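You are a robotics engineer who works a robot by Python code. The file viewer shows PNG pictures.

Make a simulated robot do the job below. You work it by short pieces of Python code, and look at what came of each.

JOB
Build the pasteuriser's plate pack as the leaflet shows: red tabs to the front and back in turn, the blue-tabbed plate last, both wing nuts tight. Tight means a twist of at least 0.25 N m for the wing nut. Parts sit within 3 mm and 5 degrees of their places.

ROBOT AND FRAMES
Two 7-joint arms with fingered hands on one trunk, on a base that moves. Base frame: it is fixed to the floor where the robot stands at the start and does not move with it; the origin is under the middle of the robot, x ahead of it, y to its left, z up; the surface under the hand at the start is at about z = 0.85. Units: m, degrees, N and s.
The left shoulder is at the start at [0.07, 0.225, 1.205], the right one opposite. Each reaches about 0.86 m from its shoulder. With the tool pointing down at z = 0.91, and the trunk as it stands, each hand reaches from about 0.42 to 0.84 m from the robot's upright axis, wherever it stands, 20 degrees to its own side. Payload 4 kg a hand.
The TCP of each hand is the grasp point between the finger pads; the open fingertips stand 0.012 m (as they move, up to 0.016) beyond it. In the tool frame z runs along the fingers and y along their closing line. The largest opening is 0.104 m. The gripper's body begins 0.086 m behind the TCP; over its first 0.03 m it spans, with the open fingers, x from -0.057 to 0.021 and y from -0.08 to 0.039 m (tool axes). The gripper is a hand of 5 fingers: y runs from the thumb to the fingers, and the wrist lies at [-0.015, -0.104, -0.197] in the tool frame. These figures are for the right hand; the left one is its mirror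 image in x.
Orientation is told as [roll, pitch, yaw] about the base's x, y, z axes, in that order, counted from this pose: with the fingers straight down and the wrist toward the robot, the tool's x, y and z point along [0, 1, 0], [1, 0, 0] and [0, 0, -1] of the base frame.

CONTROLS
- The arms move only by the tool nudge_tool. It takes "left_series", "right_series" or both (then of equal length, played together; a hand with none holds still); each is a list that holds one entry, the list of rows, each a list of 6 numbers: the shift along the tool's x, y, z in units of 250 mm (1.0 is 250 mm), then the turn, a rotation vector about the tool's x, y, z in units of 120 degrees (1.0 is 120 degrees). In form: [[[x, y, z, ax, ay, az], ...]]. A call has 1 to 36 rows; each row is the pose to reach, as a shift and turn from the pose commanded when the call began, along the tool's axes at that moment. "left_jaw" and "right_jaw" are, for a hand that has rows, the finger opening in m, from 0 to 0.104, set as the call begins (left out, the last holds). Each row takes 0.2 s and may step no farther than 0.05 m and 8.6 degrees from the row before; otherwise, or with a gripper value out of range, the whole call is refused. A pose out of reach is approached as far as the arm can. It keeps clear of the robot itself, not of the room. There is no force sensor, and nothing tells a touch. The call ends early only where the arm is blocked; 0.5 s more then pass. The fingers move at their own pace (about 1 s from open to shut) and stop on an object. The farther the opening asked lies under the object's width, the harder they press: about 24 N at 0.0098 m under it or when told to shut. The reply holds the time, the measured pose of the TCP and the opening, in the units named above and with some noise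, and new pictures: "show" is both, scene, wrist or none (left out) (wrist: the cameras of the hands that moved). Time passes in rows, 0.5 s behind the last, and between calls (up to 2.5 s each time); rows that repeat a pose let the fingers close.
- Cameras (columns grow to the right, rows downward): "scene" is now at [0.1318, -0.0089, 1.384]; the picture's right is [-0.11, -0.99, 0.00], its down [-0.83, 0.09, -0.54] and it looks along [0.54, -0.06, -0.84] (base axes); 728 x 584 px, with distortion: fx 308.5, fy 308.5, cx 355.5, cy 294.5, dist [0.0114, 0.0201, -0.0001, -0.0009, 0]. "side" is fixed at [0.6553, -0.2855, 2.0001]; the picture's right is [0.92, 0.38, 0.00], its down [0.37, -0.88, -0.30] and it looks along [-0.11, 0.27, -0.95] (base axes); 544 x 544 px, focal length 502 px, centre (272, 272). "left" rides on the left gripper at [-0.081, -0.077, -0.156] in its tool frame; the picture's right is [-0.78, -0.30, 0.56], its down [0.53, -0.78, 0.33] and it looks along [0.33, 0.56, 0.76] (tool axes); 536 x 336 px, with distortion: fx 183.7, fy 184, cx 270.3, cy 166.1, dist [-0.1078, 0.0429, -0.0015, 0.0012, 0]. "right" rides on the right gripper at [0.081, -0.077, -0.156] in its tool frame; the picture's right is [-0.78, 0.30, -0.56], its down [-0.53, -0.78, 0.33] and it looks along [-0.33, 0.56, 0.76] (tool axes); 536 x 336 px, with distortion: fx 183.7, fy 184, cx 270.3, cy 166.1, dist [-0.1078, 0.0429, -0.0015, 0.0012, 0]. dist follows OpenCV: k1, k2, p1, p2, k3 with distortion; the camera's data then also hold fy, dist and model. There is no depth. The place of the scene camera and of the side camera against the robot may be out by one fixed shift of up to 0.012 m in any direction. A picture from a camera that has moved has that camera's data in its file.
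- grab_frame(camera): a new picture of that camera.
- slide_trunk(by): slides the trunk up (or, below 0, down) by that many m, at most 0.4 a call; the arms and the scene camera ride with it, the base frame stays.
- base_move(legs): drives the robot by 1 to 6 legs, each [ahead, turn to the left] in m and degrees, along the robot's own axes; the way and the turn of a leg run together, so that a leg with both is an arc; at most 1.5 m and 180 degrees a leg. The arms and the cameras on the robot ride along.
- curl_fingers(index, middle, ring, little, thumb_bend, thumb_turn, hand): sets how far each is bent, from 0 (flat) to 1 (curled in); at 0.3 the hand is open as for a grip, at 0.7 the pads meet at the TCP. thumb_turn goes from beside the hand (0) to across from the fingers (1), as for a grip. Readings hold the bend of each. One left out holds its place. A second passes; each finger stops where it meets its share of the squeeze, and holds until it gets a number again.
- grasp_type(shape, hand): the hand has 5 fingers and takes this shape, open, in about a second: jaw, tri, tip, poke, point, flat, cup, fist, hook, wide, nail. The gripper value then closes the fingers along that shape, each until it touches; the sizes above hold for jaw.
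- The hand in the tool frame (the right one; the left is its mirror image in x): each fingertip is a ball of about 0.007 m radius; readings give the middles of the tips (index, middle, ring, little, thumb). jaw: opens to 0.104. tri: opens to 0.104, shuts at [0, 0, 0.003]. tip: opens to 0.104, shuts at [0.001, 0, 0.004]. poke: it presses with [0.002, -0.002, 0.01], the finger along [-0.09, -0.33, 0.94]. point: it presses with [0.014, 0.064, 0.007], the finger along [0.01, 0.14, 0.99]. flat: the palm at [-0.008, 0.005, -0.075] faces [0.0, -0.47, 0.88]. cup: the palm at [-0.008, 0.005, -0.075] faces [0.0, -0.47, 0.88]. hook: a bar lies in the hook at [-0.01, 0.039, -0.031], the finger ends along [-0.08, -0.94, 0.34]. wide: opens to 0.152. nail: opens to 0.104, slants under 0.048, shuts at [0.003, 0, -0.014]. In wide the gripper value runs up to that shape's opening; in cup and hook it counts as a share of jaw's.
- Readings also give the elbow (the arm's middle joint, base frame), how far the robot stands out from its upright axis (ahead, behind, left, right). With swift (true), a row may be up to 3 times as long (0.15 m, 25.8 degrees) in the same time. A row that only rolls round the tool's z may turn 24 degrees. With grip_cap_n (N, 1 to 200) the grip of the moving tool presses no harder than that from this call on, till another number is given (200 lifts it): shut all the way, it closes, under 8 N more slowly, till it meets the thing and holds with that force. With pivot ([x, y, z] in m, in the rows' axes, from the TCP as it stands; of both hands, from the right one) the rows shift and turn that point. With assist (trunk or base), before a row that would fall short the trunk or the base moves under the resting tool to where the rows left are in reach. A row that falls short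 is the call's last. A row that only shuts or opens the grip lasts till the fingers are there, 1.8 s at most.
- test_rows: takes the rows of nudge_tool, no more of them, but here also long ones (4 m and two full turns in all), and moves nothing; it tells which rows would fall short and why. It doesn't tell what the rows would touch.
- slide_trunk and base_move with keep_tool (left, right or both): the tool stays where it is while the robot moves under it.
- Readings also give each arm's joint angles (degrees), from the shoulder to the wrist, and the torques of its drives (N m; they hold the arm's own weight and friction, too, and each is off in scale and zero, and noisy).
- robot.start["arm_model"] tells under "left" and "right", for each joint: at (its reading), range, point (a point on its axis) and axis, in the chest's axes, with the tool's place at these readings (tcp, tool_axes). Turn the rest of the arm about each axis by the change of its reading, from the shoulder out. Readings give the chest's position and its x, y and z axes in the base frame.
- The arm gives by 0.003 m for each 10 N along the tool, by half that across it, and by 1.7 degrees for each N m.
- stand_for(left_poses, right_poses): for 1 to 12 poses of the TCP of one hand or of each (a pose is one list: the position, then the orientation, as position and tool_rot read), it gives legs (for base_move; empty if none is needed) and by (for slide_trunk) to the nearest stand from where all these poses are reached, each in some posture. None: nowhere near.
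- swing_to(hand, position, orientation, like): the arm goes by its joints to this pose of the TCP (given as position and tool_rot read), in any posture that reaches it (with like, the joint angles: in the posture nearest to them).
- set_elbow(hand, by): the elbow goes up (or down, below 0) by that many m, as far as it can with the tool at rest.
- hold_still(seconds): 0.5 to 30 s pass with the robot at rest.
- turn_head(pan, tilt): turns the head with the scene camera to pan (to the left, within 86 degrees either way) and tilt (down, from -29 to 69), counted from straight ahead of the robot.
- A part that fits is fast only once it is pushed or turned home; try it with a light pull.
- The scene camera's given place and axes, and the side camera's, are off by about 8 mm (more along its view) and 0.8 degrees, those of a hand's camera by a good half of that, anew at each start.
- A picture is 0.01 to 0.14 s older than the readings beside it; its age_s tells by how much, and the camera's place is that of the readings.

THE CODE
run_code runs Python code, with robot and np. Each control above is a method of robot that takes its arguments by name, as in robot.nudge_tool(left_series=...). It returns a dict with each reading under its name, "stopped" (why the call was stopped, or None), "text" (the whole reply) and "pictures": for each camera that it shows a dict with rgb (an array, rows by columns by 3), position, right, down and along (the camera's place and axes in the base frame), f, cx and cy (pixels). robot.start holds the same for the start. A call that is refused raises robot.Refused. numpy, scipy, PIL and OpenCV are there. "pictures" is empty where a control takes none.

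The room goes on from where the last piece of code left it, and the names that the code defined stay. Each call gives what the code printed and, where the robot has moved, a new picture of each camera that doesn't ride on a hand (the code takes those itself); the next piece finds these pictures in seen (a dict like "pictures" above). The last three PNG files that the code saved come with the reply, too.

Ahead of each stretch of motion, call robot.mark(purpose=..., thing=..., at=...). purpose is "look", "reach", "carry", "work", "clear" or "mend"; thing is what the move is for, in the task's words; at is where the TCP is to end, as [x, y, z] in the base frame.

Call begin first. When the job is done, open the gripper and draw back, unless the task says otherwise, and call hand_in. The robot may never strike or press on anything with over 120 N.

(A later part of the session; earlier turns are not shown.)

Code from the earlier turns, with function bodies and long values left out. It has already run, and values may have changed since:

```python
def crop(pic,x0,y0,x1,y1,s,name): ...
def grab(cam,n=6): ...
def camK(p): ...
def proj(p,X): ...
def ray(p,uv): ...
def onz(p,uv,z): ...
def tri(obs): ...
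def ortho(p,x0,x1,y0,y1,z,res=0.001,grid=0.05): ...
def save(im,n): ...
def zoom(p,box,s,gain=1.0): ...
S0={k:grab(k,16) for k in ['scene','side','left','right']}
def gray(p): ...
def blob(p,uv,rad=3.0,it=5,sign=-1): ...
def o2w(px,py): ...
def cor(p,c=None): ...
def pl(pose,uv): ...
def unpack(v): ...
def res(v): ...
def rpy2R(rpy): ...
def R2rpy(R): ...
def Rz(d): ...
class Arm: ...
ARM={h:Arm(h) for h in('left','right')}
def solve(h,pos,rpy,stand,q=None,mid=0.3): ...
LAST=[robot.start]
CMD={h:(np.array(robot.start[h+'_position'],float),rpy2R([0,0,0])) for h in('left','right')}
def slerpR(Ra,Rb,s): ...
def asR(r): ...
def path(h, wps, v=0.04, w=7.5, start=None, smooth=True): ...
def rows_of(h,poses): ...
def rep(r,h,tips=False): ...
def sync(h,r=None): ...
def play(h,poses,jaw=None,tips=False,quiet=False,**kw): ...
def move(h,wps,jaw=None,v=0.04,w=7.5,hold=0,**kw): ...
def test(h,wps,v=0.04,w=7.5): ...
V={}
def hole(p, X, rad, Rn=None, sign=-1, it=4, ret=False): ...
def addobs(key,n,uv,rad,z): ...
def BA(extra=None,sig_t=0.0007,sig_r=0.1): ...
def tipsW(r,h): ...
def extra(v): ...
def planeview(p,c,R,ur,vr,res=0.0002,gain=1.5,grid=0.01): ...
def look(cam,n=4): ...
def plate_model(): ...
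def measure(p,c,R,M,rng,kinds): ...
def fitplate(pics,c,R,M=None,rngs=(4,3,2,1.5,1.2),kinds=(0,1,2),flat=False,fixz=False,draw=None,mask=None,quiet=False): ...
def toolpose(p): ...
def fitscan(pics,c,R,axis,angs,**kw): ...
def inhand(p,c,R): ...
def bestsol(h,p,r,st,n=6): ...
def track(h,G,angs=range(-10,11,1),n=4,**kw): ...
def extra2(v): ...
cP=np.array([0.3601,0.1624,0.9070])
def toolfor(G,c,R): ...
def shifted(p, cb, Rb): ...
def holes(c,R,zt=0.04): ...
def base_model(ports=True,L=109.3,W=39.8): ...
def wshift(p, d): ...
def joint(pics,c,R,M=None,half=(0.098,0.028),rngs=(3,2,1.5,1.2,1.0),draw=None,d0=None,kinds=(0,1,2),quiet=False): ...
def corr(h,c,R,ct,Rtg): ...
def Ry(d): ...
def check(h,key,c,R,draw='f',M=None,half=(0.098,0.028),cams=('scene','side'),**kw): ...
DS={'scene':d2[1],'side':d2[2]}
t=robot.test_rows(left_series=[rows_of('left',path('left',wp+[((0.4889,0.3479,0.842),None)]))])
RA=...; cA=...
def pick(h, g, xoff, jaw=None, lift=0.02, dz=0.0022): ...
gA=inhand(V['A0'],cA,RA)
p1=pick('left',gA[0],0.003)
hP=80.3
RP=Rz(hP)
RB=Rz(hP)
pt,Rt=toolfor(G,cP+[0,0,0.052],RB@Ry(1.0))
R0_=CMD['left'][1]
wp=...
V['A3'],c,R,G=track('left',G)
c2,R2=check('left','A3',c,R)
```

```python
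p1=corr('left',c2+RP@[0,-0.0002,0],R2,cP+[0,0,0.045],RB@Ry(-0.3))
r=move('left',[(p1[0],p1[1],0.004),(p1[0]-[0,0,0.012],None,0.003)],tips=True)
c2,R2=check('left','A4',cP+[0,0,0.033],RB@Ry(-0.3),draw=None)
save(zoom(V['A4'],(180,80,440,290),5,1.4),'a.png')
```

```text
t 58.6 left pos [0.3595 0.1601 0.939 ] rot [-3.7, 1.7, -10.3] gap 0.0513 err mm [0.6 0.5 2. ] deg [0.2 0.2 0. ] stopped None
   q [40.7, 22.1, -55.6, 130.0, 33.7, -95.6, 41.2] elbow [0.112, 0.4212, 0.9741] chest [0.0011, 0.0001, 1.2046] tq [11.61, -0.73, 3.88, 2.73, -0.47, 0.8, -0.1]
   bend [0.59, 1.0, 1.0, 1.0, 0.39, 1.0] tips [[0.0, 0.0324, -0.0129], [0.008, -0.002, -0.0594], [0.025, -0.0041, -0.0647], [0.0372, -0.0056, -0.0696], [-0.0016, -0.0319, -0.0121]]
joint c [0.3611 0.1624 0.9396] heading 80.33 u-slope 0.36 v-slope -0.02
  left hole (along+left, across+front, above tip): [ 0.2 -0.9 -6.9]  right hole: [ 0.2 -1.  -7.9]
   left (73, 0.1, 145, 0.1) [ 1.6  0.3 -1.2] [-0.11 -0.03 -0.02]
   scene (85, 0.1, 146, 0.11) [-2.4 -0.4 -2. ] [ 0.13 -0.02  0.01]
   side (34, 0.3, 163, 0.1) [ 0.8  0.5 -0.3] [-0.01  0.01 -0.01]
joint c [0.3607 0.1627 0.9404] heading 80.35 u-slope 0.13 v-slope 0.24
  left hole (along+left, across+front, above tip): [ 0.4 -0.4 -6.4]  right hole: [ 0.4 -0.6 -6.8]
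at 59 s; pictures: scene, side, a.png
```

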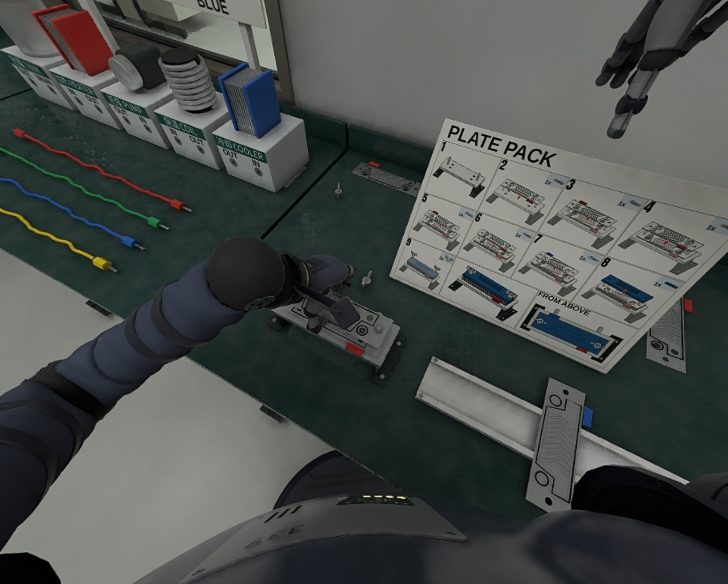

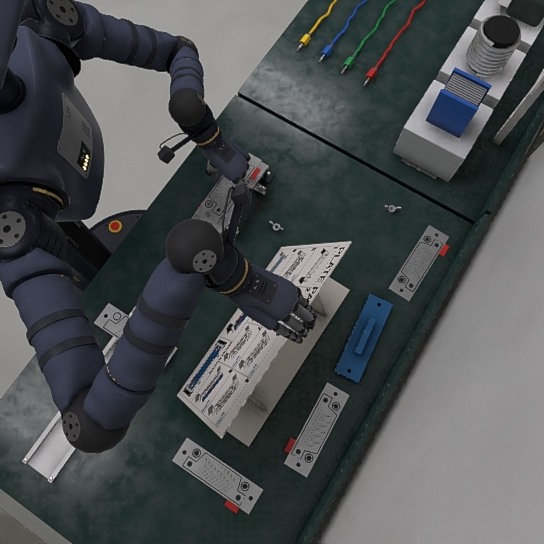

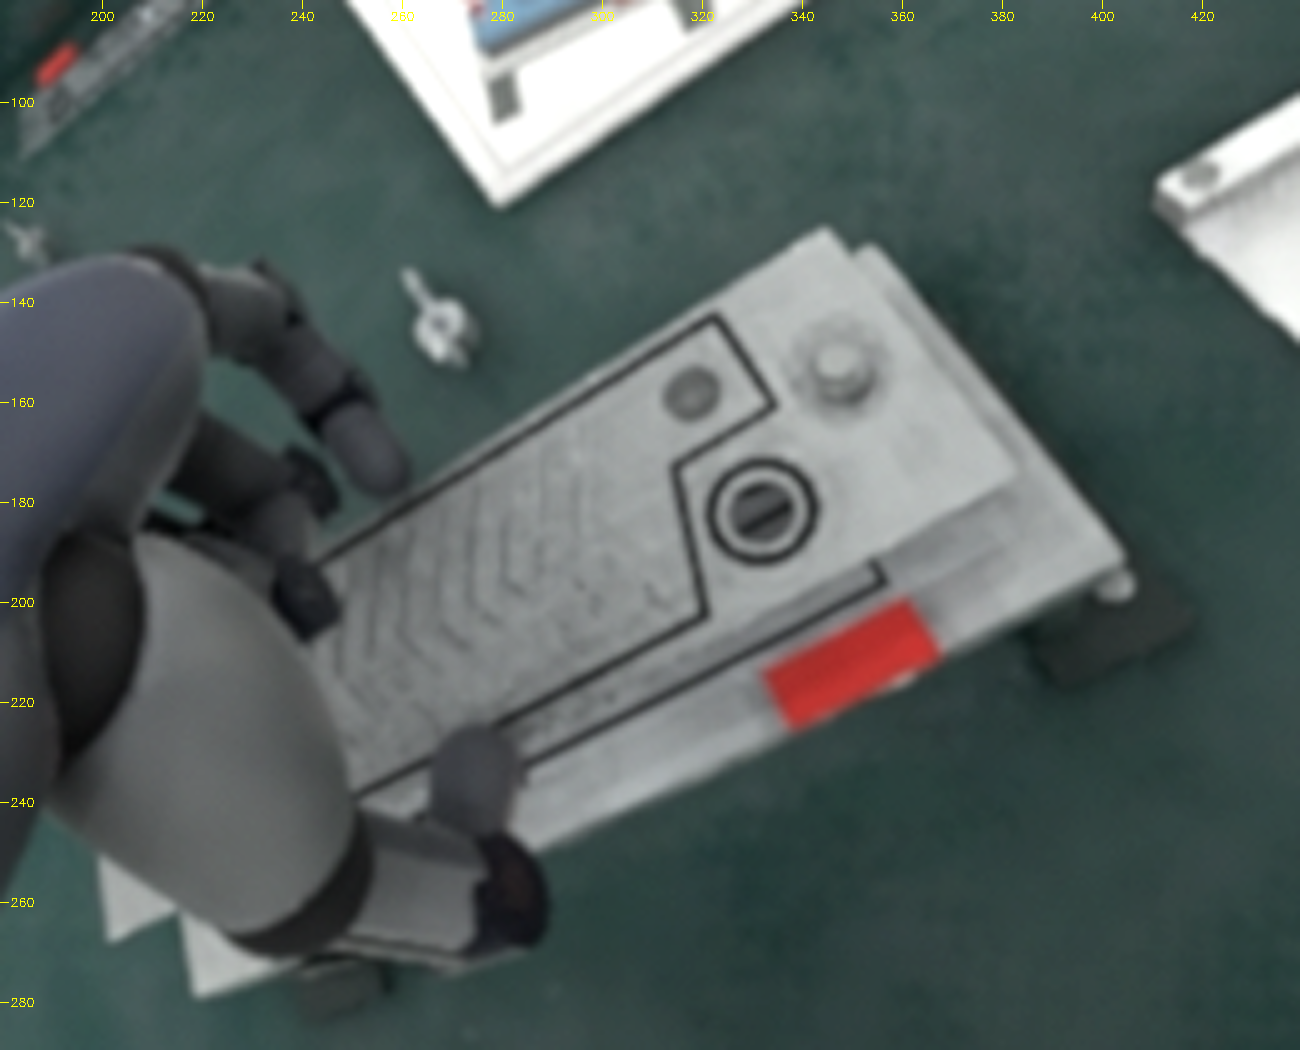

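```python
p0,Rt=CMD['left']
r=move('left',[(p0-[0,0,0.0265],None)],v=0.007)
robot.mark(purpose='clear',thing='second red-tabbed plate',at=[0.50,0.36,1.04])
p0,Rt=CMD['left']
ps=[(p0,Rt),(p0+[0,0,0.003],Rt),(p0+[0,0,0.012],Rt),(p0+[0,0,0.035],Rt),(p0+[0,0,0.065],Rt)]
ps+=path('left',[((0.42,0.25,1.015),(0,0,-15)),((0.48,0.37,1.04),(0,0,-20))],start=ps[-1],v=0.045)
r=play('left',ps,jaw=0.06,tips=True)
V['A5s']=look('scene');V['A5d']=look('side')
c2,R2,_=joint([V['A5s'],V['A5d']],cP+[0,0,0.003],RB,d0=[DS['scene'],DS['side']])
save(zoom(V['A5s'],(260,265,415,390),8,1.6),'a.png')
# leaflet and wall
sc,sd,rt=[cor(S0[k]) for k in ['scene','side','right']]
LTL=tri([(sc,(269,118)),(sd,(350.8,241.2)),(rt,(142.7,93))])[0];LTR=tri([(sc,(532,130.7)),(sd,(222,437.5)),(rt,(338.5,265))])[0]
LBL=tri([(sc,(280.7,284.5)),(sd,(280.5,246.7)),(rt,(78.7,210.5))])[0];LBR=tri([(sc,(485.6,299.4)),(sd,(176.5,395))])[0]
print(LTL,LTR,LBL,LBR)
print('stand base',onz(sd,[(349.3,290),(248.5,446)],0.851))
print('splash foot',onz(sc,[(198,170),(599,186)],0.848),'splash top',tri([(sc,(187,143.5)),(sd,(487,212))]))
print('cooler',tri([(sc,(127.5,151.3)),(sd,(464,156))]),tri([(sc,(123,200)),(sd,(437,134))]))
save(zoom(S0['side'],(380,20,544,240),5,1.3),'b.png');save(zoom(S0['scene'],(0,90,210,250),5,1.5),'c.png')
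```

```text
t 59.8 left pos [0.3591 0.1616 0.9127] rot [-3.7, 1.6, -10.2] gap 0.0517 err mm [0.2 2.  2.2] deg [0.2 0.1 0.1] stopped None
   q [37.6, 23.7, -57.4, 128.9, 30.5, -91.4, 40.3] elbow [0.0973, 0.4243, 0.9688] chest [0.0009, 0.0001, 1.2047] tq [11.37, -1.22, 3.26, 2.87, -0.51, 0.88, -0.11]
t 63.3 left pos [0.4801 0.3703 1.0417] rot [-0.2, -0.2, -19.9] gap 0.06 err mm [0.1 0.3 1.7] deg [-0.3 -0.1  0.1] stopped None
   q [58.8, 30.5, -36.3, 95.9, 62.7, -88.1, -1.3] elbow [0.1355, 0.4831, 1.0677] chest [0.0012, 0.0004, 1.2046] tq [16.33, 1.16, 4.67, 2.13, -0.03, 0.9, 0.03]
   bend [0.5, 0.93, 0.95, 0.96, 0.38, 1.0] tips [[0.0002, 0.0369, -0.0052], [0.0079, -0.0028, -0.0481], [0.0254, -0.0066, -0.0558], [0.0355, -0.0073, -0.063], [0.0, -0.0374, -0.006]]
   scene (175, 0.1, 254, 0.1) [-2.4 -1.2 -2.2] [-0.11 -0.14 -0.02]
   side (102, 0.09, 192, 0.1) [ 0.3 -0.2 -0.5] [-0.01  0.   -0.01]
joint c [0.3608 0.1622 0.9114] heading 80.30 u-slope -0.27 v-slope -0.07
  left hole (along+left, across+front, above tip): [ -0.1  -0.8 -36. ]  right hole: [ -0.1  -0.7 -35.2]
[0.66727346 0.07235116 1.11240808] [ 0.58840624 -0.34102814  1.11300638] [0.51843544 0.10042917 0.85232235] [ 0.43886575 -0.31213422  0.85361883]
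stand base [[ 0.70909552  0.06310357  0.851     ]
 [ 0.62875556 -0.34788204  0.851     ]]
splash foot [[ 0.93015675  0.33604937  0.848     ]
 [ 0.75299344 -0.72489309  0.848     ]] splash top (array([0.93644264, 0.33727227, 0.92110253]), [array([-1.7, -0.6]), array([-0.6,  1.6])])
cooler (array([0.83851265, 0.42743906, 0.96465909]), [array([-2.2, -0.6]), array([-0.4,  1.7])]) (array([0.77239047, 0.4842669 , 0.89677756]), [array([-13.4,  -3.3]), array([-2.6,  9.7])])
at 63 s; pictures: scene, side, a.png, b.png, c.png
```

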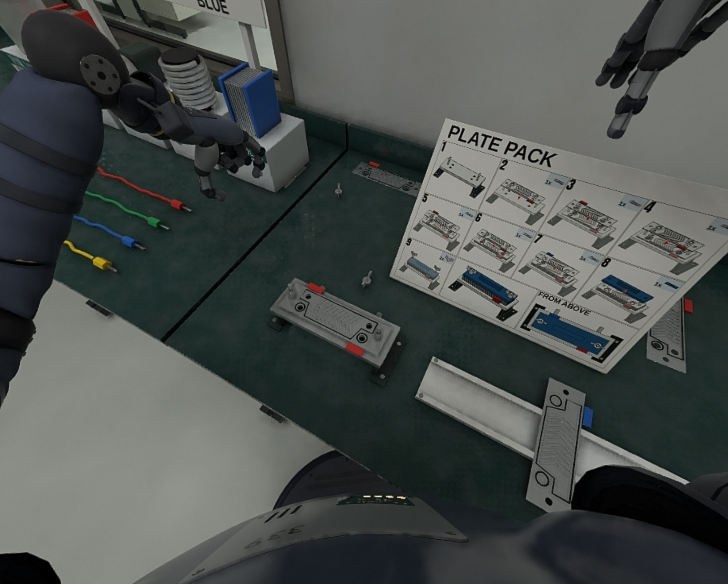

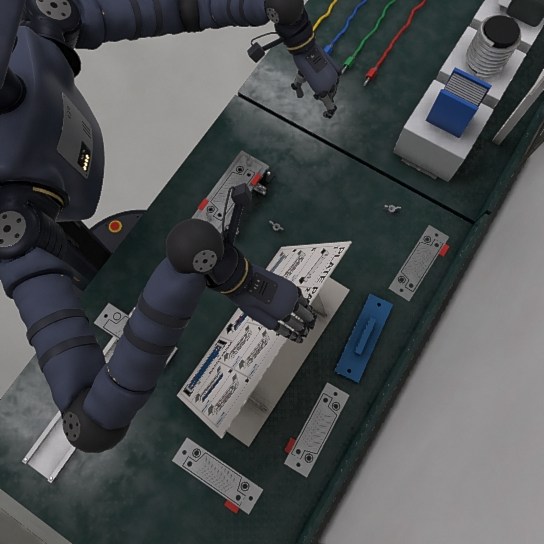

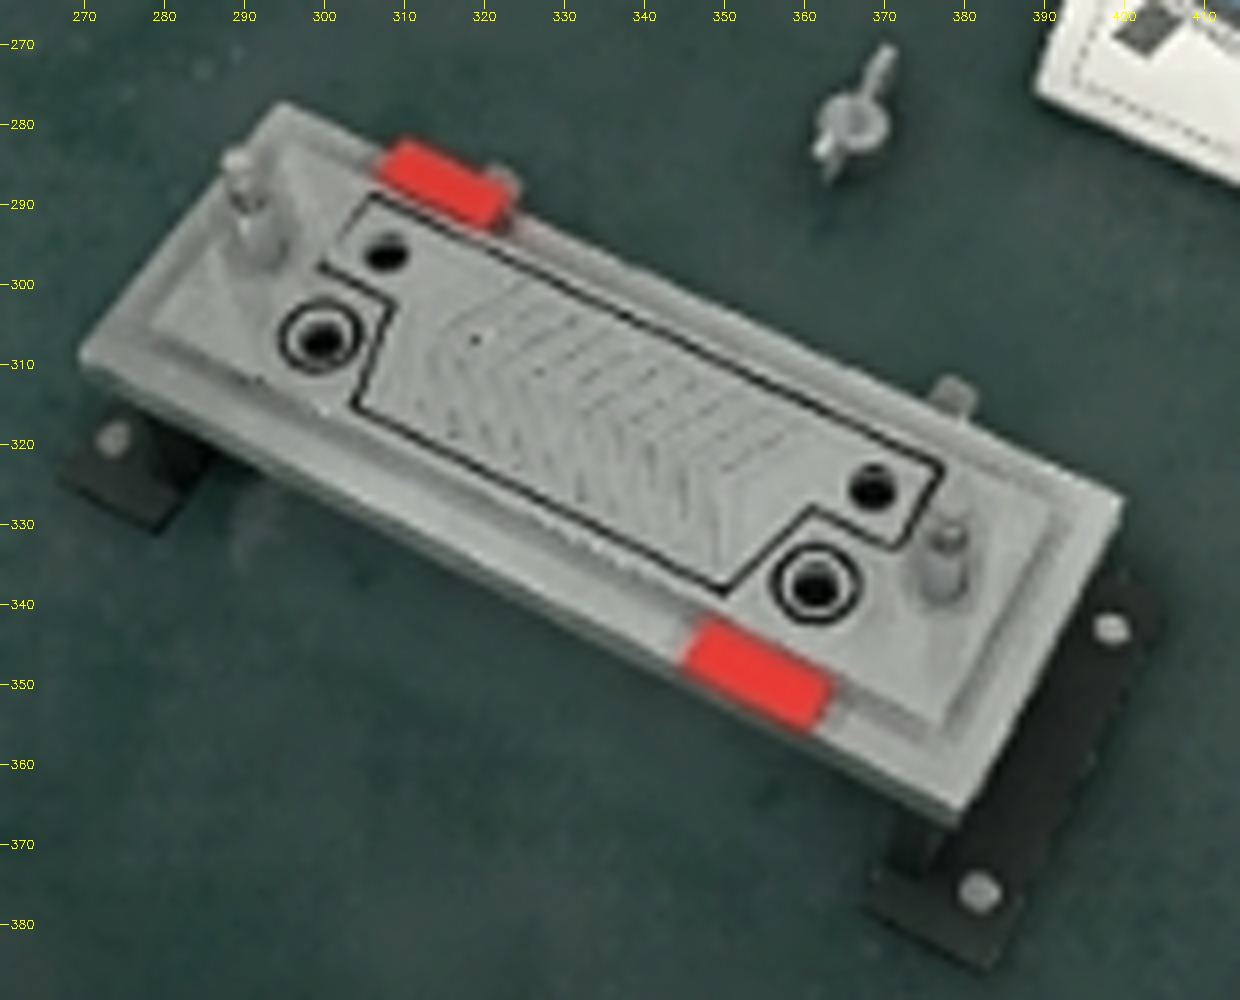

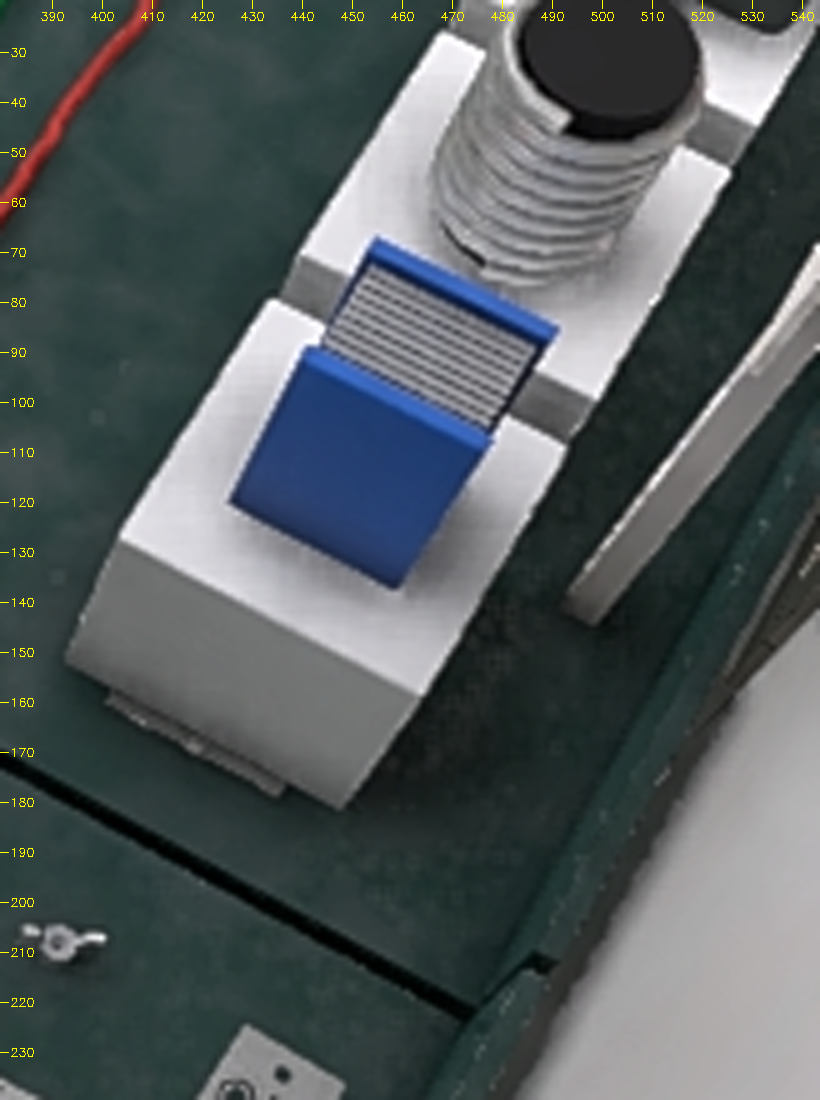

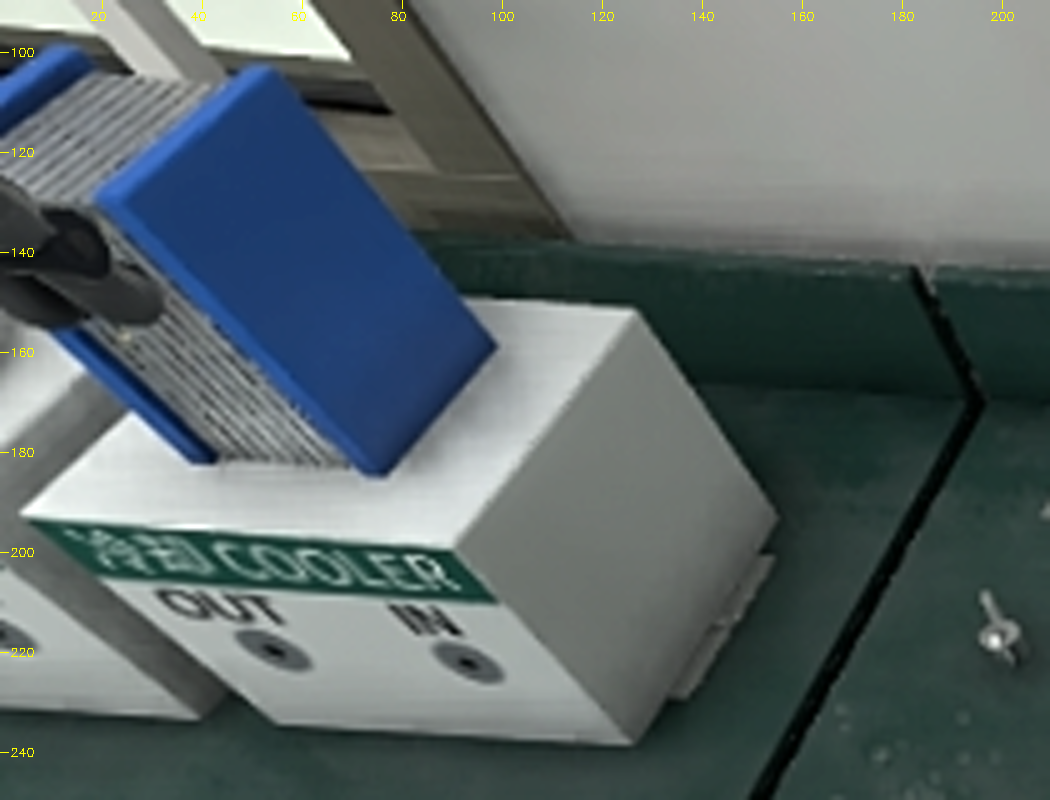

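```python
print('cooler top front',tri([(sc,(90.5,199.5)),(sd,(403.5,127))])[0],'blue top',tri([(sc,(19.5,128)),(sd,(440,89))])[0],tri([(sc,(53,103)),(sd,(478,107))])[0])
e1=(LBR-LBL)/np.linalg.norm(LBR-LBL);W_=np.linalg.norm(LBR-LBL);e2=LTL-LBL-e1*((LTL-LBL)@e1);H_=np.linalg.norm(e2);e2/=H_
nh=np.array([np.cos(np.radians(-9.6)),np.sin(np.radians(-9.6)),0]);th_=np.array([-nh[1],nh[0],0])
def d_leaf(X):
    Y=X-LBL;a=np.clip(Y@e1,0,W_);b=np.clip(Y@e2,0,H_);return np.linalg.norm(Y-a[:,None]*e1-b[:,None]*e2,axis=1)
def d_box(X,lo,hi):
    Y=np.c_[X@nh,X@th_,X[:,2]];return np.linalg.norm(np.maximum(0,np.maximum(np.array(lo)-Y,Y-np.array(hi))),axis=1)
NW=np.array([0.93,0.336,0])@nh;print('splash n',NW,'cooler n,t',np.array([0.8385,0.4274,0])@nh,np.array([0.8385,0.4274,0])@th_)
HS=[((0,0.036,-0.005),0.011),((0,0.05,-0.03),0.014),((0,-0.036,-0.005),0.012),((0,-0.052,-0.025),0.015),((0.003,-0.045,-0.06),0.02),((-0.005,-0.045,-0.09),0.026),
    ((0.005,0.025,-0.075),0.018),((-0.02,0.025,-0.075),0.018),((-0.042,0.02,-0.08),0.017),((-0.02,0.03,-0.04),0.013),((-0.04,0.025,-0.05),0.013),((-0.025,0,-0.045),0.015),
    ((0.0,-0.01,-0.105),0.025),((-0.033,-0.01,-0.105),0.025),((-0.015,-0.04,-0.125),0.04),((-0.015,-0.07,-0.155),0.046),((-0.015,-0.104,-0.197),0.052),((0.081,-0.077,-0.156),0.028),((0.04,-0.077,-0.16),0.015)]
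def body(h,p,R,Pj,held=False):
    m=np.array([1,1,1]) if h=='right' else np.array([-1,1,1])
    X=[p+R@(np.array(a)*m) for a,_ in HS];rr=[b for _,b in HS];nm=['hand%d'%i for i in range(len(HS))]
    for s in np.linspace(0.1,1,10): X.append(Pj[5]+(Pj[3]-Pj[5])*s);rr.append(0.047+0.012*s);nm.append('fore%.1f'%s)
    for s in np.linspace(0.1,0.6,4): X.append(Pj[3]+(Pj[1]-Pj[3])*s);rr.append(0.062);nm.append('upper')
    if held:
        for a in(-.098,-.05,.05,.098):
            for b in(-.035,.035): X.append(p+R@[a,b,0]);rr.append(0.004);nm.append('held')
    return np.array(X),np.array(rr),nm
def clear(h,p,R,Pj,held=False):
    X,rr,nm=body(h,p,R,Pj,held);o={}
    for k,d in(('leaf',d_leaf(X)),('wall',np.where(X[:,2]<0.93,NW,NW+0.015)-X@nh),('cooler',np.minimum(d_box(X,(0.60,0.555,0.8),(0.76,1.3,0.97)),d_box(X,(0.63,0.585,0.8),(0.73,1.3,1.10))))):
        d=d-rr;o[k]=(round(d.min()*1000),nm[d.argmin()])
    return o
def stand_now():
    r=LAST[0];c=r['chest position'];ax=np.array(r['chest axes']);return (c[0],c[1],np.degrees(np.arctan2(ax[0][1],ax[0][0])),c[2])
def simulate(h,poses_,st=None,q=None,held=False,every=2,mid=0.05,pr=True):
    st=st or stand_now();q=np.radians(LAST[0][h+'_joint angles']) if q is None else q;worst=1e9
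    for i,(p,R) in enumerate(poses_):
        q,e,Pj,m=solve(h,p,R,st,q,mid=mid);o=clear(h,p,R,Pj,held);worst=min(worst,min(v[0] for v in o.values()))
        if pr and(i%every==0 or i==len(poses_)-1): print(i,p.round(3),R2rpy(R).round(),'err %.3f'%e,'marg %d(j%d)'%(m.min(),m.argmin()+1),'elb',Pj[3].round(2),o)
    return q,worst
wpE=[((0.52,-0.36,1.17),(0,0,25)),((0.53,-0.47,1.05),(0,0,55)),((0.575,-0.45,0.95),(0,0,75)),((0.586,-0.4262,0.885),(0,0,80.4))]
simulate('right',path('right',wpE+[((0.586,-0.4262,0.845),None)]))
test('right',wpE+[((0.586,-0.4262,0.842),None)])
```

```text
cooler top front [0.68509956 0.45409084 0.95924001] blue top [0.7252149  0.49207873 1.07409461] [0.81405146 0.47885733 1.07262363]
splash n 0.8609420155789593 cooler n,t 0.7554807147371564 0.5612503003653856
0 [ 0.579 -0.147  1.197] [0. 0. 4.] err 0.000 marg 13(j6) elb [ 0.38 -0.42  1.24] {'leaf': (79, 'hand0'), 'wall': (218, 'hand1'), 'cooler': (611, 'hand17')}
2 [ 0.559 -0.218  1.188] [ 0.  0. 11.] err 0.000 marg 20(j6) elb [ 0.31 -0.47  1.22] {'leaf': (71, 'hand0'), 'wall': (227, 'hand1'), 'cooler': (686, 'hand1')}
4 [ 0.54  -0.289  1.179] [ 0.  0. 18.] err 0.000 marg 12(j7) elb [ 0.23 -0.5   1.21] {'leaf': (64, 'hand0'), 'wall': (237, 'hand1'), 'cooler': (751, 'hand1')}
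6 [ 0.52 -0.36  1.17] [ 0.  0. 25.] err 0.037 marg 0(j7) elb [ 0.2  -0.5   1.18] {'leaf': (60, 'hand0'), 'wall': (246, 'hand8'), 'cooler': (813, 'hand1')}
8 [ 0.524 -0.404  1.122] [ 0.  0. 37.] err 0.134 marg 0(j7) elb [ 0.22 -0.49  1.12] {'leaf': (42, 'hand1'), 'wall': (231, 'hand8'), 'cooler': (835, 'hand1')}
10 [ 0.528 -0.448  1.074] [ 0.  0. 49.] err 0.234 marg 0(j7) elb [ 0.24 -0.48  1.1 ] {'leaf': (60, 'hand1'), 'wall': (217, 'hand8'), 'cooler': (850, 'upper')}
12 [ 0.545 -0.463  1.017] [ 0.  0. 62.] err 0.328 marg 0(j7) elb [ 0.27 -0.47  1.1 ] {'leaf': (73, 'hand1'), 'wall': (198, 'hand8'), 'cooler': (841, 'upper')}
14 [ 0.575 -0.45   0.95 ] [ 0.  0. 75.] err 0.542 marg 0(j4) elb [ 0.42 -0.36  1.14] {'leaf': (65, 'fore0.7'), 'wall': (105, 'fore0.1'), 'cooler': (778, 'upper')}
16 [ 0.586 -0.426  0.885] [ 0.  0. 80.] err 1.025 marg 0(j2) elb [0.22 0.   0.93] {'leaf': (86, 'hand6'), 'wall': (160, 'hand16'), 'cooler': (495, 'fore0.1')}
17 [ 0.586 -0.426  0.845] [ 0.  0. 80.] err 0.485 marg 0(j7) elb [ 0.35 -0.43  1.12] {'leaf': (103, 'hand6'), 'wall': (144, 'fore0.1'), 'cooler': (814, 'hand1')}
right hand would fall short: row 7, 8, 9, 10, 11, 12, 13, 14, 15, 16, 17, 18, 19 (row 7: joint 7 at its end (1 is at the shoulder); short by 0.029 m and 3.0 degrees; another posture of the arm reaches the last pose; with assist the robot looks for a place from which the rows are in reach)
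right fingertips at the last pose, as now bent (base frame): [[0.59, -0.367, 0.837], [0.607, -0.369, 0.836], [0.624, -0.372, 0.84], [0.638, -0.377, 0.859], [0.577, -0.484, 0.837]]
at 63 s; pictures: scene, side
```

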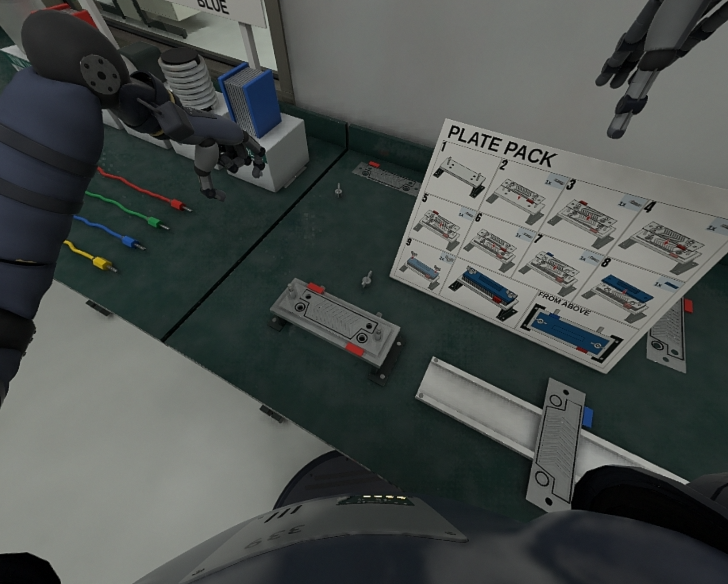

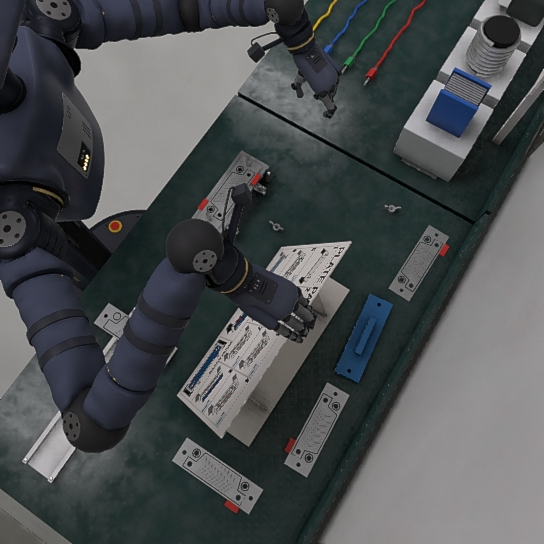

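```python
st=stand_now();qa=np.radians(LAST[0]['right_joint angles']);print(st,np.degrees(qa))
def fkw(h,q,st):
    t,R,Pj,A=ARM[h].fk(q);Rc=Rz(st[2]);c=np.array([st[0],st[1],st[3]]);return Rc@t+c,Rc@R,Pj@Rc.T+c
for tgtp,tgtr in [((0.53,-0.47,1.05),(0,0,55)),((0.45,-0.52,1.10),(0,0,45)),((0.45,-0.45,1.16),(0,0,40)),((0.42,-0.50,1.05),(0,0,50))]:
    q0=np.radians([50,50,-30,90,80,-100,100]);
    for q0 in (np.radians([45,45,20,90,-70,-100,0]),np.radians([70,60,-30,90,80,-100,30])):
        qb,e,Pj,m=solve('right',tgtp,tgtr,st,q0,mid=0.1)
        if e>1e-3: continue
        print(tgtp,np.degrees(qb).round(),'elbow',Pj[3].round(2))
        out=[]
        for s in np.linspace(0,1,11):
            p,R,Pj=fkw('right',qa+(qb-qa)*s,st);o=clear('right',p,R,Pj);out.append((p.round(2).tolist(),o['leaf'][0],o['wall'][0]))
        print('   ',out)
```

```text
(0.0012, 0.0004, np.float64(24.960819574168998), 1.2046) [  94.9   66.3  -57.8  114.4 -109.6  108.8 -118. ]
(0.53, -0.47, 1.05) [ -32.   63.   75.   82.   93. -105.  -55.] elbow [ 0.23 -0.48  1.09]
    [([0.59, -0.11, 1.2], 82, 213), ([0.56, -0.02, 1.21], 105, 251), ([0.53, 0.03, 1.3], 122, 269), ([0.55, 0.0, 1.41], 112, 235), ([0.62, -0.1, 1.48], 101, 167), ([0.71, -0.25, 1.47], 91, 101), ([0.77, -0.39, 1.38], 87, 22), ([0.78, -0.48, 1.24], 77, 1), ([0.73, -0.51, 1.12], 81, 45), ([0.64, -0.49, 1.05], 98, 126), ([0.53, -0.47, 1.05], 79, 211)]
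(0.53, -0.47, 1.05) [ 84. 115. -80.  82. 125. -78. -65.] elbow [ 0.18 -0.5   1.22]
    [([0.59, -0.11, 1.2], 82, 213), ([0.55, -0.06, 1.19], 80, 249), ([0.53, -0.01, 1.24], 118, 266), ([0.55, -0.01, 1.33], 155, 230), ([0.61, -0.07, 1.41], 158, 168), ([0.7, -0.19, 1.43], 149, 124), ([0.77, -0.33, 1.38], 141, 42), ([0.78, -0.45, 1.27], 122, 15), ([0.72, -0.51, 1.15], 124, 57), ([0.63, -0.51, 1.07], 101, 135), ([0.53, -0.47, 1.05], 79, 211)]
(0.45, -0.52, 1.1) [ -45.   59.   98.   86.   94. -113.  -49.] elbow [ 0.18 -0.49  1.1 ]
    [([0.59, -0.11, 1.2], 82, 213), ([0.55, -0.01, 1.22], 114, 254), ([0.52, 0.03, 1.31], 119, 273), ([0.54, -0.02, 1.43], 110, 238), ([0.61, -0.15, 1.5], 103, 173), ([0.69, -0.31, 1.48], 99, 105), ([0.74, -0.46, 1.38], 110, 41), ([0.73, -0.55, 1.24], 108, 38), ([0.66, -0.57, 1.13], 142, 96), ([0.56, -0.55, 1.08], 157, 187), ([0.45, -0.52, 1.1], 162, 283)]
(0.45, -0.52, 1.1) [ 90. 127. -74.  86. 121. -87. -58.] elbow [ 0.11 -0.5   1.21]
    [([0.59, -0.11, 1.2], 82, 213), ([0.56, -0.06, 1.2], 87, 246), ([0.53, -0.03, 1.26], 133, 264), ([0.55, -0.04, 1.36], 181, 240), ([0.61, -0.12, 1.45], 187, 189), ([0.68, -0.25, 1.48], 191, 132), ([0.72, -0.41, 1.44], 197, 70), ([0.71, -0.53, 1.33], 191, 59), ([0.65, -0.59, 1.21], 193, 110), ([0.55, -0.57, 1.12], 173, 196), ([0.45, -0.52, 1.1], 162, 283)]
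(0.45, -0.45, 1.16) [ 89. 128. -62.  99. 119. -87. -37.] elbow [ 0.1  -0.5   1.22]
    [([0.59, -0.11, 1.2], 82, 213), ([0.55, -0.06, 1.21], 95, 252), ([0.52, -0.02, 1.27], 148, 281), ([0.52, -0.03, 1.37], 195, 264), ([0.56, -0.1, 1.47], 205, 218), ([0.63, -0.21, 1.51], 215, 194), ([0.68, -0.35, 1.48], 206, 127), ([0.69, -0.45, 1.39], 175, 99), ([0.64, -0.5, 1.28], 185, 129), ([0.56, -0.49, 1.19], 137, 209), ([0.45, -0.45, 1.16], 134, 295)]
(0.42, -0.5, 1.05) [ -48.   49.   94.   94.   98. -109.  -54.] elbow [ 0.13 -0.48  1.07]
    [([0.59, -0.11, 1.2], 82, 213), ([0.55, -0.0, 1.22], 113, 261), ([0.51, 0.05, 1.3], 112, 280), ([0.52, 0.01, 1.41], 101, 249), ([0.59, -0.11, 1.48], 92, 179), ([0.69, -0.26, 1.45], 80, 121), ([0.75, -0.4, 1.33], 73, 46), ([0.73, -0.49, 1.19], 66, 44), ([0.66, -0.52, 1.07], 110, 112), ([0.54, -0.52, 1.03], 126, 212), ([0.42, -0.5, 1.05], 151, 315)]
(0.42, -0.5, 1.05) [ 94. 133. -83.  94. 121. -83. -64.] elbow [ 0.07 -0.49  1.19]
    [([0.59, -0.11, 1.2], 82, 213), ([0.55, -0.06, 1.2], 84, 249), ([0.53, -0.03, 1.25], 125, 271), ([0.54, -0.04, 1.34], 167, 250), ([0.59, -0.11, 1.42], 184, 200), ([0.66, -0.24, 1.45], 179, 149), ([0.71, -0.39, 1.41], 179, 87), ([0.7, -0.52, 1.3], 176, 77), ([0.63, -0.57, 1.17], 159, 134), ([0.53, -0.56, 1.07], 157, 225), ([0.42, -0.5, 1.05], 151, 315)]
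at 63 s; pictures: none, as the robot has not moved
```

```python
wp=[((0.40,-0.42,1.19),(0,0,-12))]
q1,w=simulate('right',path('right',wp,0.045));test('right',wp)
for tgtp,tgtr in [((0.45,-0.52,1.12),(0,0,50)),((0.43,-0.50,1.15),(0,0,50))]:
    for q0 in (np.radians([55,60,-10,100,75,-105,-20]),np.radians([80,100,-50,95,110,-95,-40])):
        qb,e,Pj,m=solve('right',tgtp,tgtr,st,q0,mid=0.03)
        if e>1e-3: print('no');continue
        print(tgtp,np.degrees(qb).round(),'elbow',Pj[3].round(2))
        out=[]
        for s in np.linspace(0,1,11):
            p,R,Pj=fkw('right',q1+(qb-q1)*s,st);o=clear('right',p,R,Pj);out.append((p.round(2).tolist(),o['leaf'][0],o['wall'][0]))
        print('   ',out)
```

```text
0 [ 0.568 -0.146  1.2  ] [ 0.  0. -1.] err 0.000 marg 9(j6) elb [ 0.38 -0.42  1.24] {'leaf': (83, 'hand0'), 'wall': (228, 'hand1'), 'cooler': (607, 'hand17')}
2 [ 0.526 -0.215  1.198] [ 0.  0. -4.] err 0.000 marg 7(j6) elb [ 0.32 -0.46  1.22] {'leaf': (91, 'hand0'), 'wall': (258, 'hand1'), 'cooler': (675, 'hand17')}
4 [ 0.484 -0.283  1.195] [ 0.  0. -7.] err 0.000 marg 12(j6) elb [ 0.23 -0.5   1.22] {'leaf': (105, 'hand0'), 'wall': (288, 'hand1'), 'cooler': (745, 'hand17')}
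6 [ 0.442 -0.352  1.193] [ 0.  0. -9.] err 0.000 marg 14(j4) elb [ 0.1  -0.5   1.25] {'leaf': (129, 'hand0'), 'wall': (318, 'hand1'), 'cooler': (815, 'hand17')}
8 [ 0.4  -0.42  1.19] [  0.   0. -12.] err 0.000 marg 10(j2) elb [ 0.05 -0.49  1.21] {'leaf': (183, 'hand0'), 'wall': (348, 'hand1'), 'cooler': (887, 'hand17')}
every row is in reach
right fingertips at the last pose, as now bent (base frame): [[0.458, -0.427, 1.184], [0.455, -0.444, 1.183], [0.452, -0.461, 1.187], [0.447, -0.475, 1.206], [0.342, -0.409, 1.185]]
(0.45, -0.52, 1.12) [ -50.   62.  102.   83.   98. -115.  -53.] elbow [ 0.19 -0.49  1.12]
    [([0.4, -0.42, 1.19], 183, 348), ([0.47, -0.3, 1.29], 196, 310), ([0.48, -0.17, 1.4], 294, 316), ([0.47, -0.11, 1.52], 357, 330), ([0.49, -0.14, 1.63], 325, 304), ([0.56, -0.24, 1.67], 286, 226), ([0.66, -0.37, 1.59], 251, 131), ([0.71, -0.47, 1.44], 220, 69), ([0.68, -0.51, 1.27], 185, 91), ([0.59, -0.52, 1.15], 134, 175), ([0.45, -0.52, 1.12], 166, 282)]
(0.45, -0.52, 1.12) [ 86. 125. -69.  83. 124. -91. -62.] elbow [ 0.12 -0.5   1.22]
    [([0.4, -0.42, 1.19], 183, 348), ([0.44, -0.34, 1.23], 159, 323), ([0.46, -0.29, 1.32], 213, 307), ([0.48, -0.32, 1.43], 264, 285), ([0.51, -0.4, 1.5], 304, 252), ([0.53, -0.52, 1.51], 328, 216), ([0.55, -0.63, 1.44], 328, 189), ([0.56, -0.68, 1.33], 315, 179), ([0.54, -0.67, 1.21], 268, 200), ([0.5, -0.6, 1.14], 210, 239), ([0.45, -0.52, 1.12], 166, 282)]
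(0.43, -0.5, 1.15) [ -57.   61.  109.   88.  104. -115.  -47.] elbow [ 0.17 -0.5   1.13]
    [([0.4, -0.42, 1.19], 183, 348), ([0.46, -0.29, 1.28], 196, 312), ([0.47, -0.16, 1.39], 292, 323), ([0.46, -0.09, 1.51], 355, 341), ([0.48, -0.12, 1.62], 321, 316), ([0.56, -0.22, 1.66], 281, 236), ([0.65, -0.34, 1.58], 248, 141), ([0.71, -0.44, 1.43], 206, 82), ([0.67, -0.48, 1.27], 184, 108), ([0.57, -0.5, 1.17], 123, 197), ([0.43, -0.5, 1.15], 173, 305)]
(0.43, -0.5, 1.15) [ 86. 128. -64.  88. 125. -94. -56.] elbow [ 0.1  -0.5   1.23]
    [([0.4, -0.42, 1.19], 183, 348), ([0.44, -0.34, 1.24], 162, 325), ([0.46, -0.29, 1.33], 219, 313), ([0.47, -0.31, 1.44], 273, 295), ([0.49, -0.39, 1.51], 316, 268), ([0.51, -0.51, 1.52], 341, 234), ([0.53, -0.62, 1.46], 340, 207), ([0.54, -0.67, 1.35], 318, 197), ([0.53, -0.65, 1.24], 268, 216), ([0.49, -0.58, 1.17], 203, 257), ([0.43, -0.5, 1.15], 173, 305)]
at 63 s; pictures: scene, side
```

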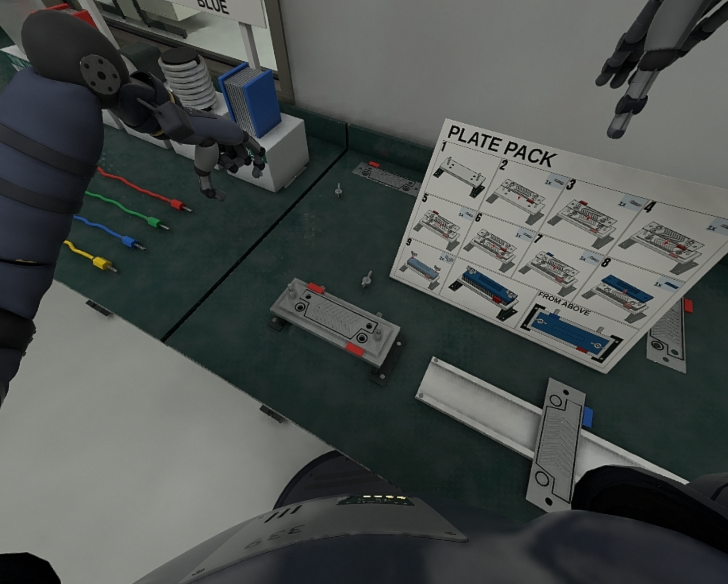

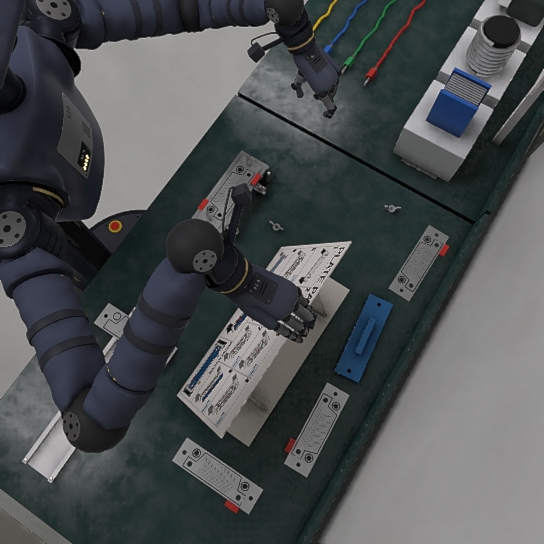

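```python
pf=(np.array([0.36,0.1624,0.96]),rpy2R([0,0,-9.7]))
qf,e,Pj,m=solve('right',pf[0],pf[1],st,np.radians([50,20,-30,110,40,-95,60]),mid=0.05);print(np.degrees(qf).round(),e,Pj[3].round(2))
ps=path('right',[((0.37,0.0,0.99),(0,0,5)),((0.42,-0.3,0.99),(0,0,45)),((0.53,-0.44,0.94),(0,0,72)),((0.586,-0.4262,0.845),(0,0,80.4))],start=pf)
qE,w=simulate('right',ps,q=qf,every=3,held=True,mid=0.01);print(np.degrees(qE).round())
ps=path('right',[((0.575,-0.45,0.95),(0,0,75)),((0.49,-0.52,1.05),(0,0,60))],start=ps[-1])
qb,w=simulate('right',ps,q=qE,every=3,mid=0.01);print(np.degrees(qb).round())
out=[]
for s in np.linspace(0,1,11):
    p,R,Pj=fkw('right',q1+(qb-q1)*s,st);o=clear('right',p,R,Pj);out.append((p.round(2).tolist(),o['leaf'][0],o['wall'][0]))
print(out)
```

```text
[  96.    6. -104.  120.   69. -107.  147.] 5.1433168538571154e-05 [ 0.46 -0.05  1.23]
0 [0.362 0.13  0.966] [ 0.  0. -7.] err 0.000 marg 10(j6) elb [ 0.47 -0.08  1.25] {'leaf': (153, 'hand1'), 'wall': (339, 'fore1.0'), 'cooler': (351, 'held')}
3 [0.368 0.032 0.984] [0. 0. 2.] err 0.028 marg 0(j4) elb [ 0.48 -0.18  1.29] {'leaf': (130, 'held'), 'wall': (314, 'fore1.0'), 'cooler': (421, 'held')}
6 [ 0.382 -0.075  0.99 ] [ 0.  0. 15.] err 0.164 marg 0(j4) elb [ 0.36 -0.44  1.22] {'leaf': (87, 'held'), 'wall': (391, 'fore1.0'), 'cooler': (507, 'held')}
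9 [ 0.401 -0.188  0.99 ] [ 0.  0. 30.] err 0.097 marg 0(j4) elb [ 0.12 -0.5   1.17] {'leaf': (39, 'held'), 'wall': (356, 'held'), 'cooler': (608, 'held')}
12 [ 0.42 -0.3   0.99] [ 0.  0. 45.] err 0.000 marg 10(j4) elb [ 0.06 -0.49  1.19] {'leaf': (14, 'held'), 'wall': (308, 'held'), 'cooler': (719, 'held')}
15 [ 0.486 -0.384  0.96 ] [ 0.  0. 61.] err 0.000 marg 24(j2) elb [ 0.14 -0.5   1.18] {'leaf': (1, 'hand1'), 'wall': (225, 'held'), 'cooler': (793, 'hand1')}
18 [ 0.549 -0.435  0.908] [ 0.  0. 75.] err 0.000 marg 31(j3) elb [ 0.24 -0.49  1.18] {'leaf': (54, 'held'), 'wall': (142, 'held'), 'cooler': (829, 'hand1')}
20 [ 0.586 -0.426  0.845] [ 0.  0. 80.] err 0.000 marg 12(j5) elb [ 0.32 -0.46  1.19] {'leaf': (77, 'held'), 'wall': (110, 'held'), 'cooler': (814, 'hand1')}
[  88.   89. -125.   59.  152.  -67. -110.]
0 [ 0.582 -0.434  0.88 ] [ 0.  0. 79.] err 0.000 marg 21(j5) elb [ 0.3  -0.47  1.2 ] {'leaf': (92, 'hand6'), 'wall': (166, 'hand16'), 'cooler': (822, 'hand1')}
3 [ 0.554 -0.468  0.975] [ 0.  0. 71.] err 0.000 marg 33(j6) elb [ 0.23 -0.5   1.2 ] {'leaf': (83, 'hand1'), 'wall': (190, 'hand8'), 'cooler': (861, 'hand1')}
6 [ 0.49 -0.52  1.05] [ 0.  0. 60.] err 0.000 marg 24(j6) elb [ 0.17 -0.5   1.2 ] {'leaf': (136, 'hand1'), 'wall': (243, 'hand8'), 'cooler': (884, 'upper')}
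[ 94. 117. -83.  75. 121. -91. -75.]
[([0.4, -0.42, 1.19], 183, 348), ([0.44, -0.34, 1.23], 153, 319), ([0.47, -0.3, 1.32], 202, 296), ([0.5, -0.33, 1.41], 248, 265), ([0.53, -0.42, 1.48], 281, 223), ([0.57, -0.54, 1.47], 298, 179), ([0.59, -0.65, 1.39], 293, 147), ([0.6, -0.69, 1.26], 280, 139), ([0.58, -0.67, 1.14], 246, 165), ([0.54, -0.6, 1.07], 197, 201), ([0.49, -0.52, 1.05], 136, 243)]
at 63 s; pictures: none, as the robot has not moved
```

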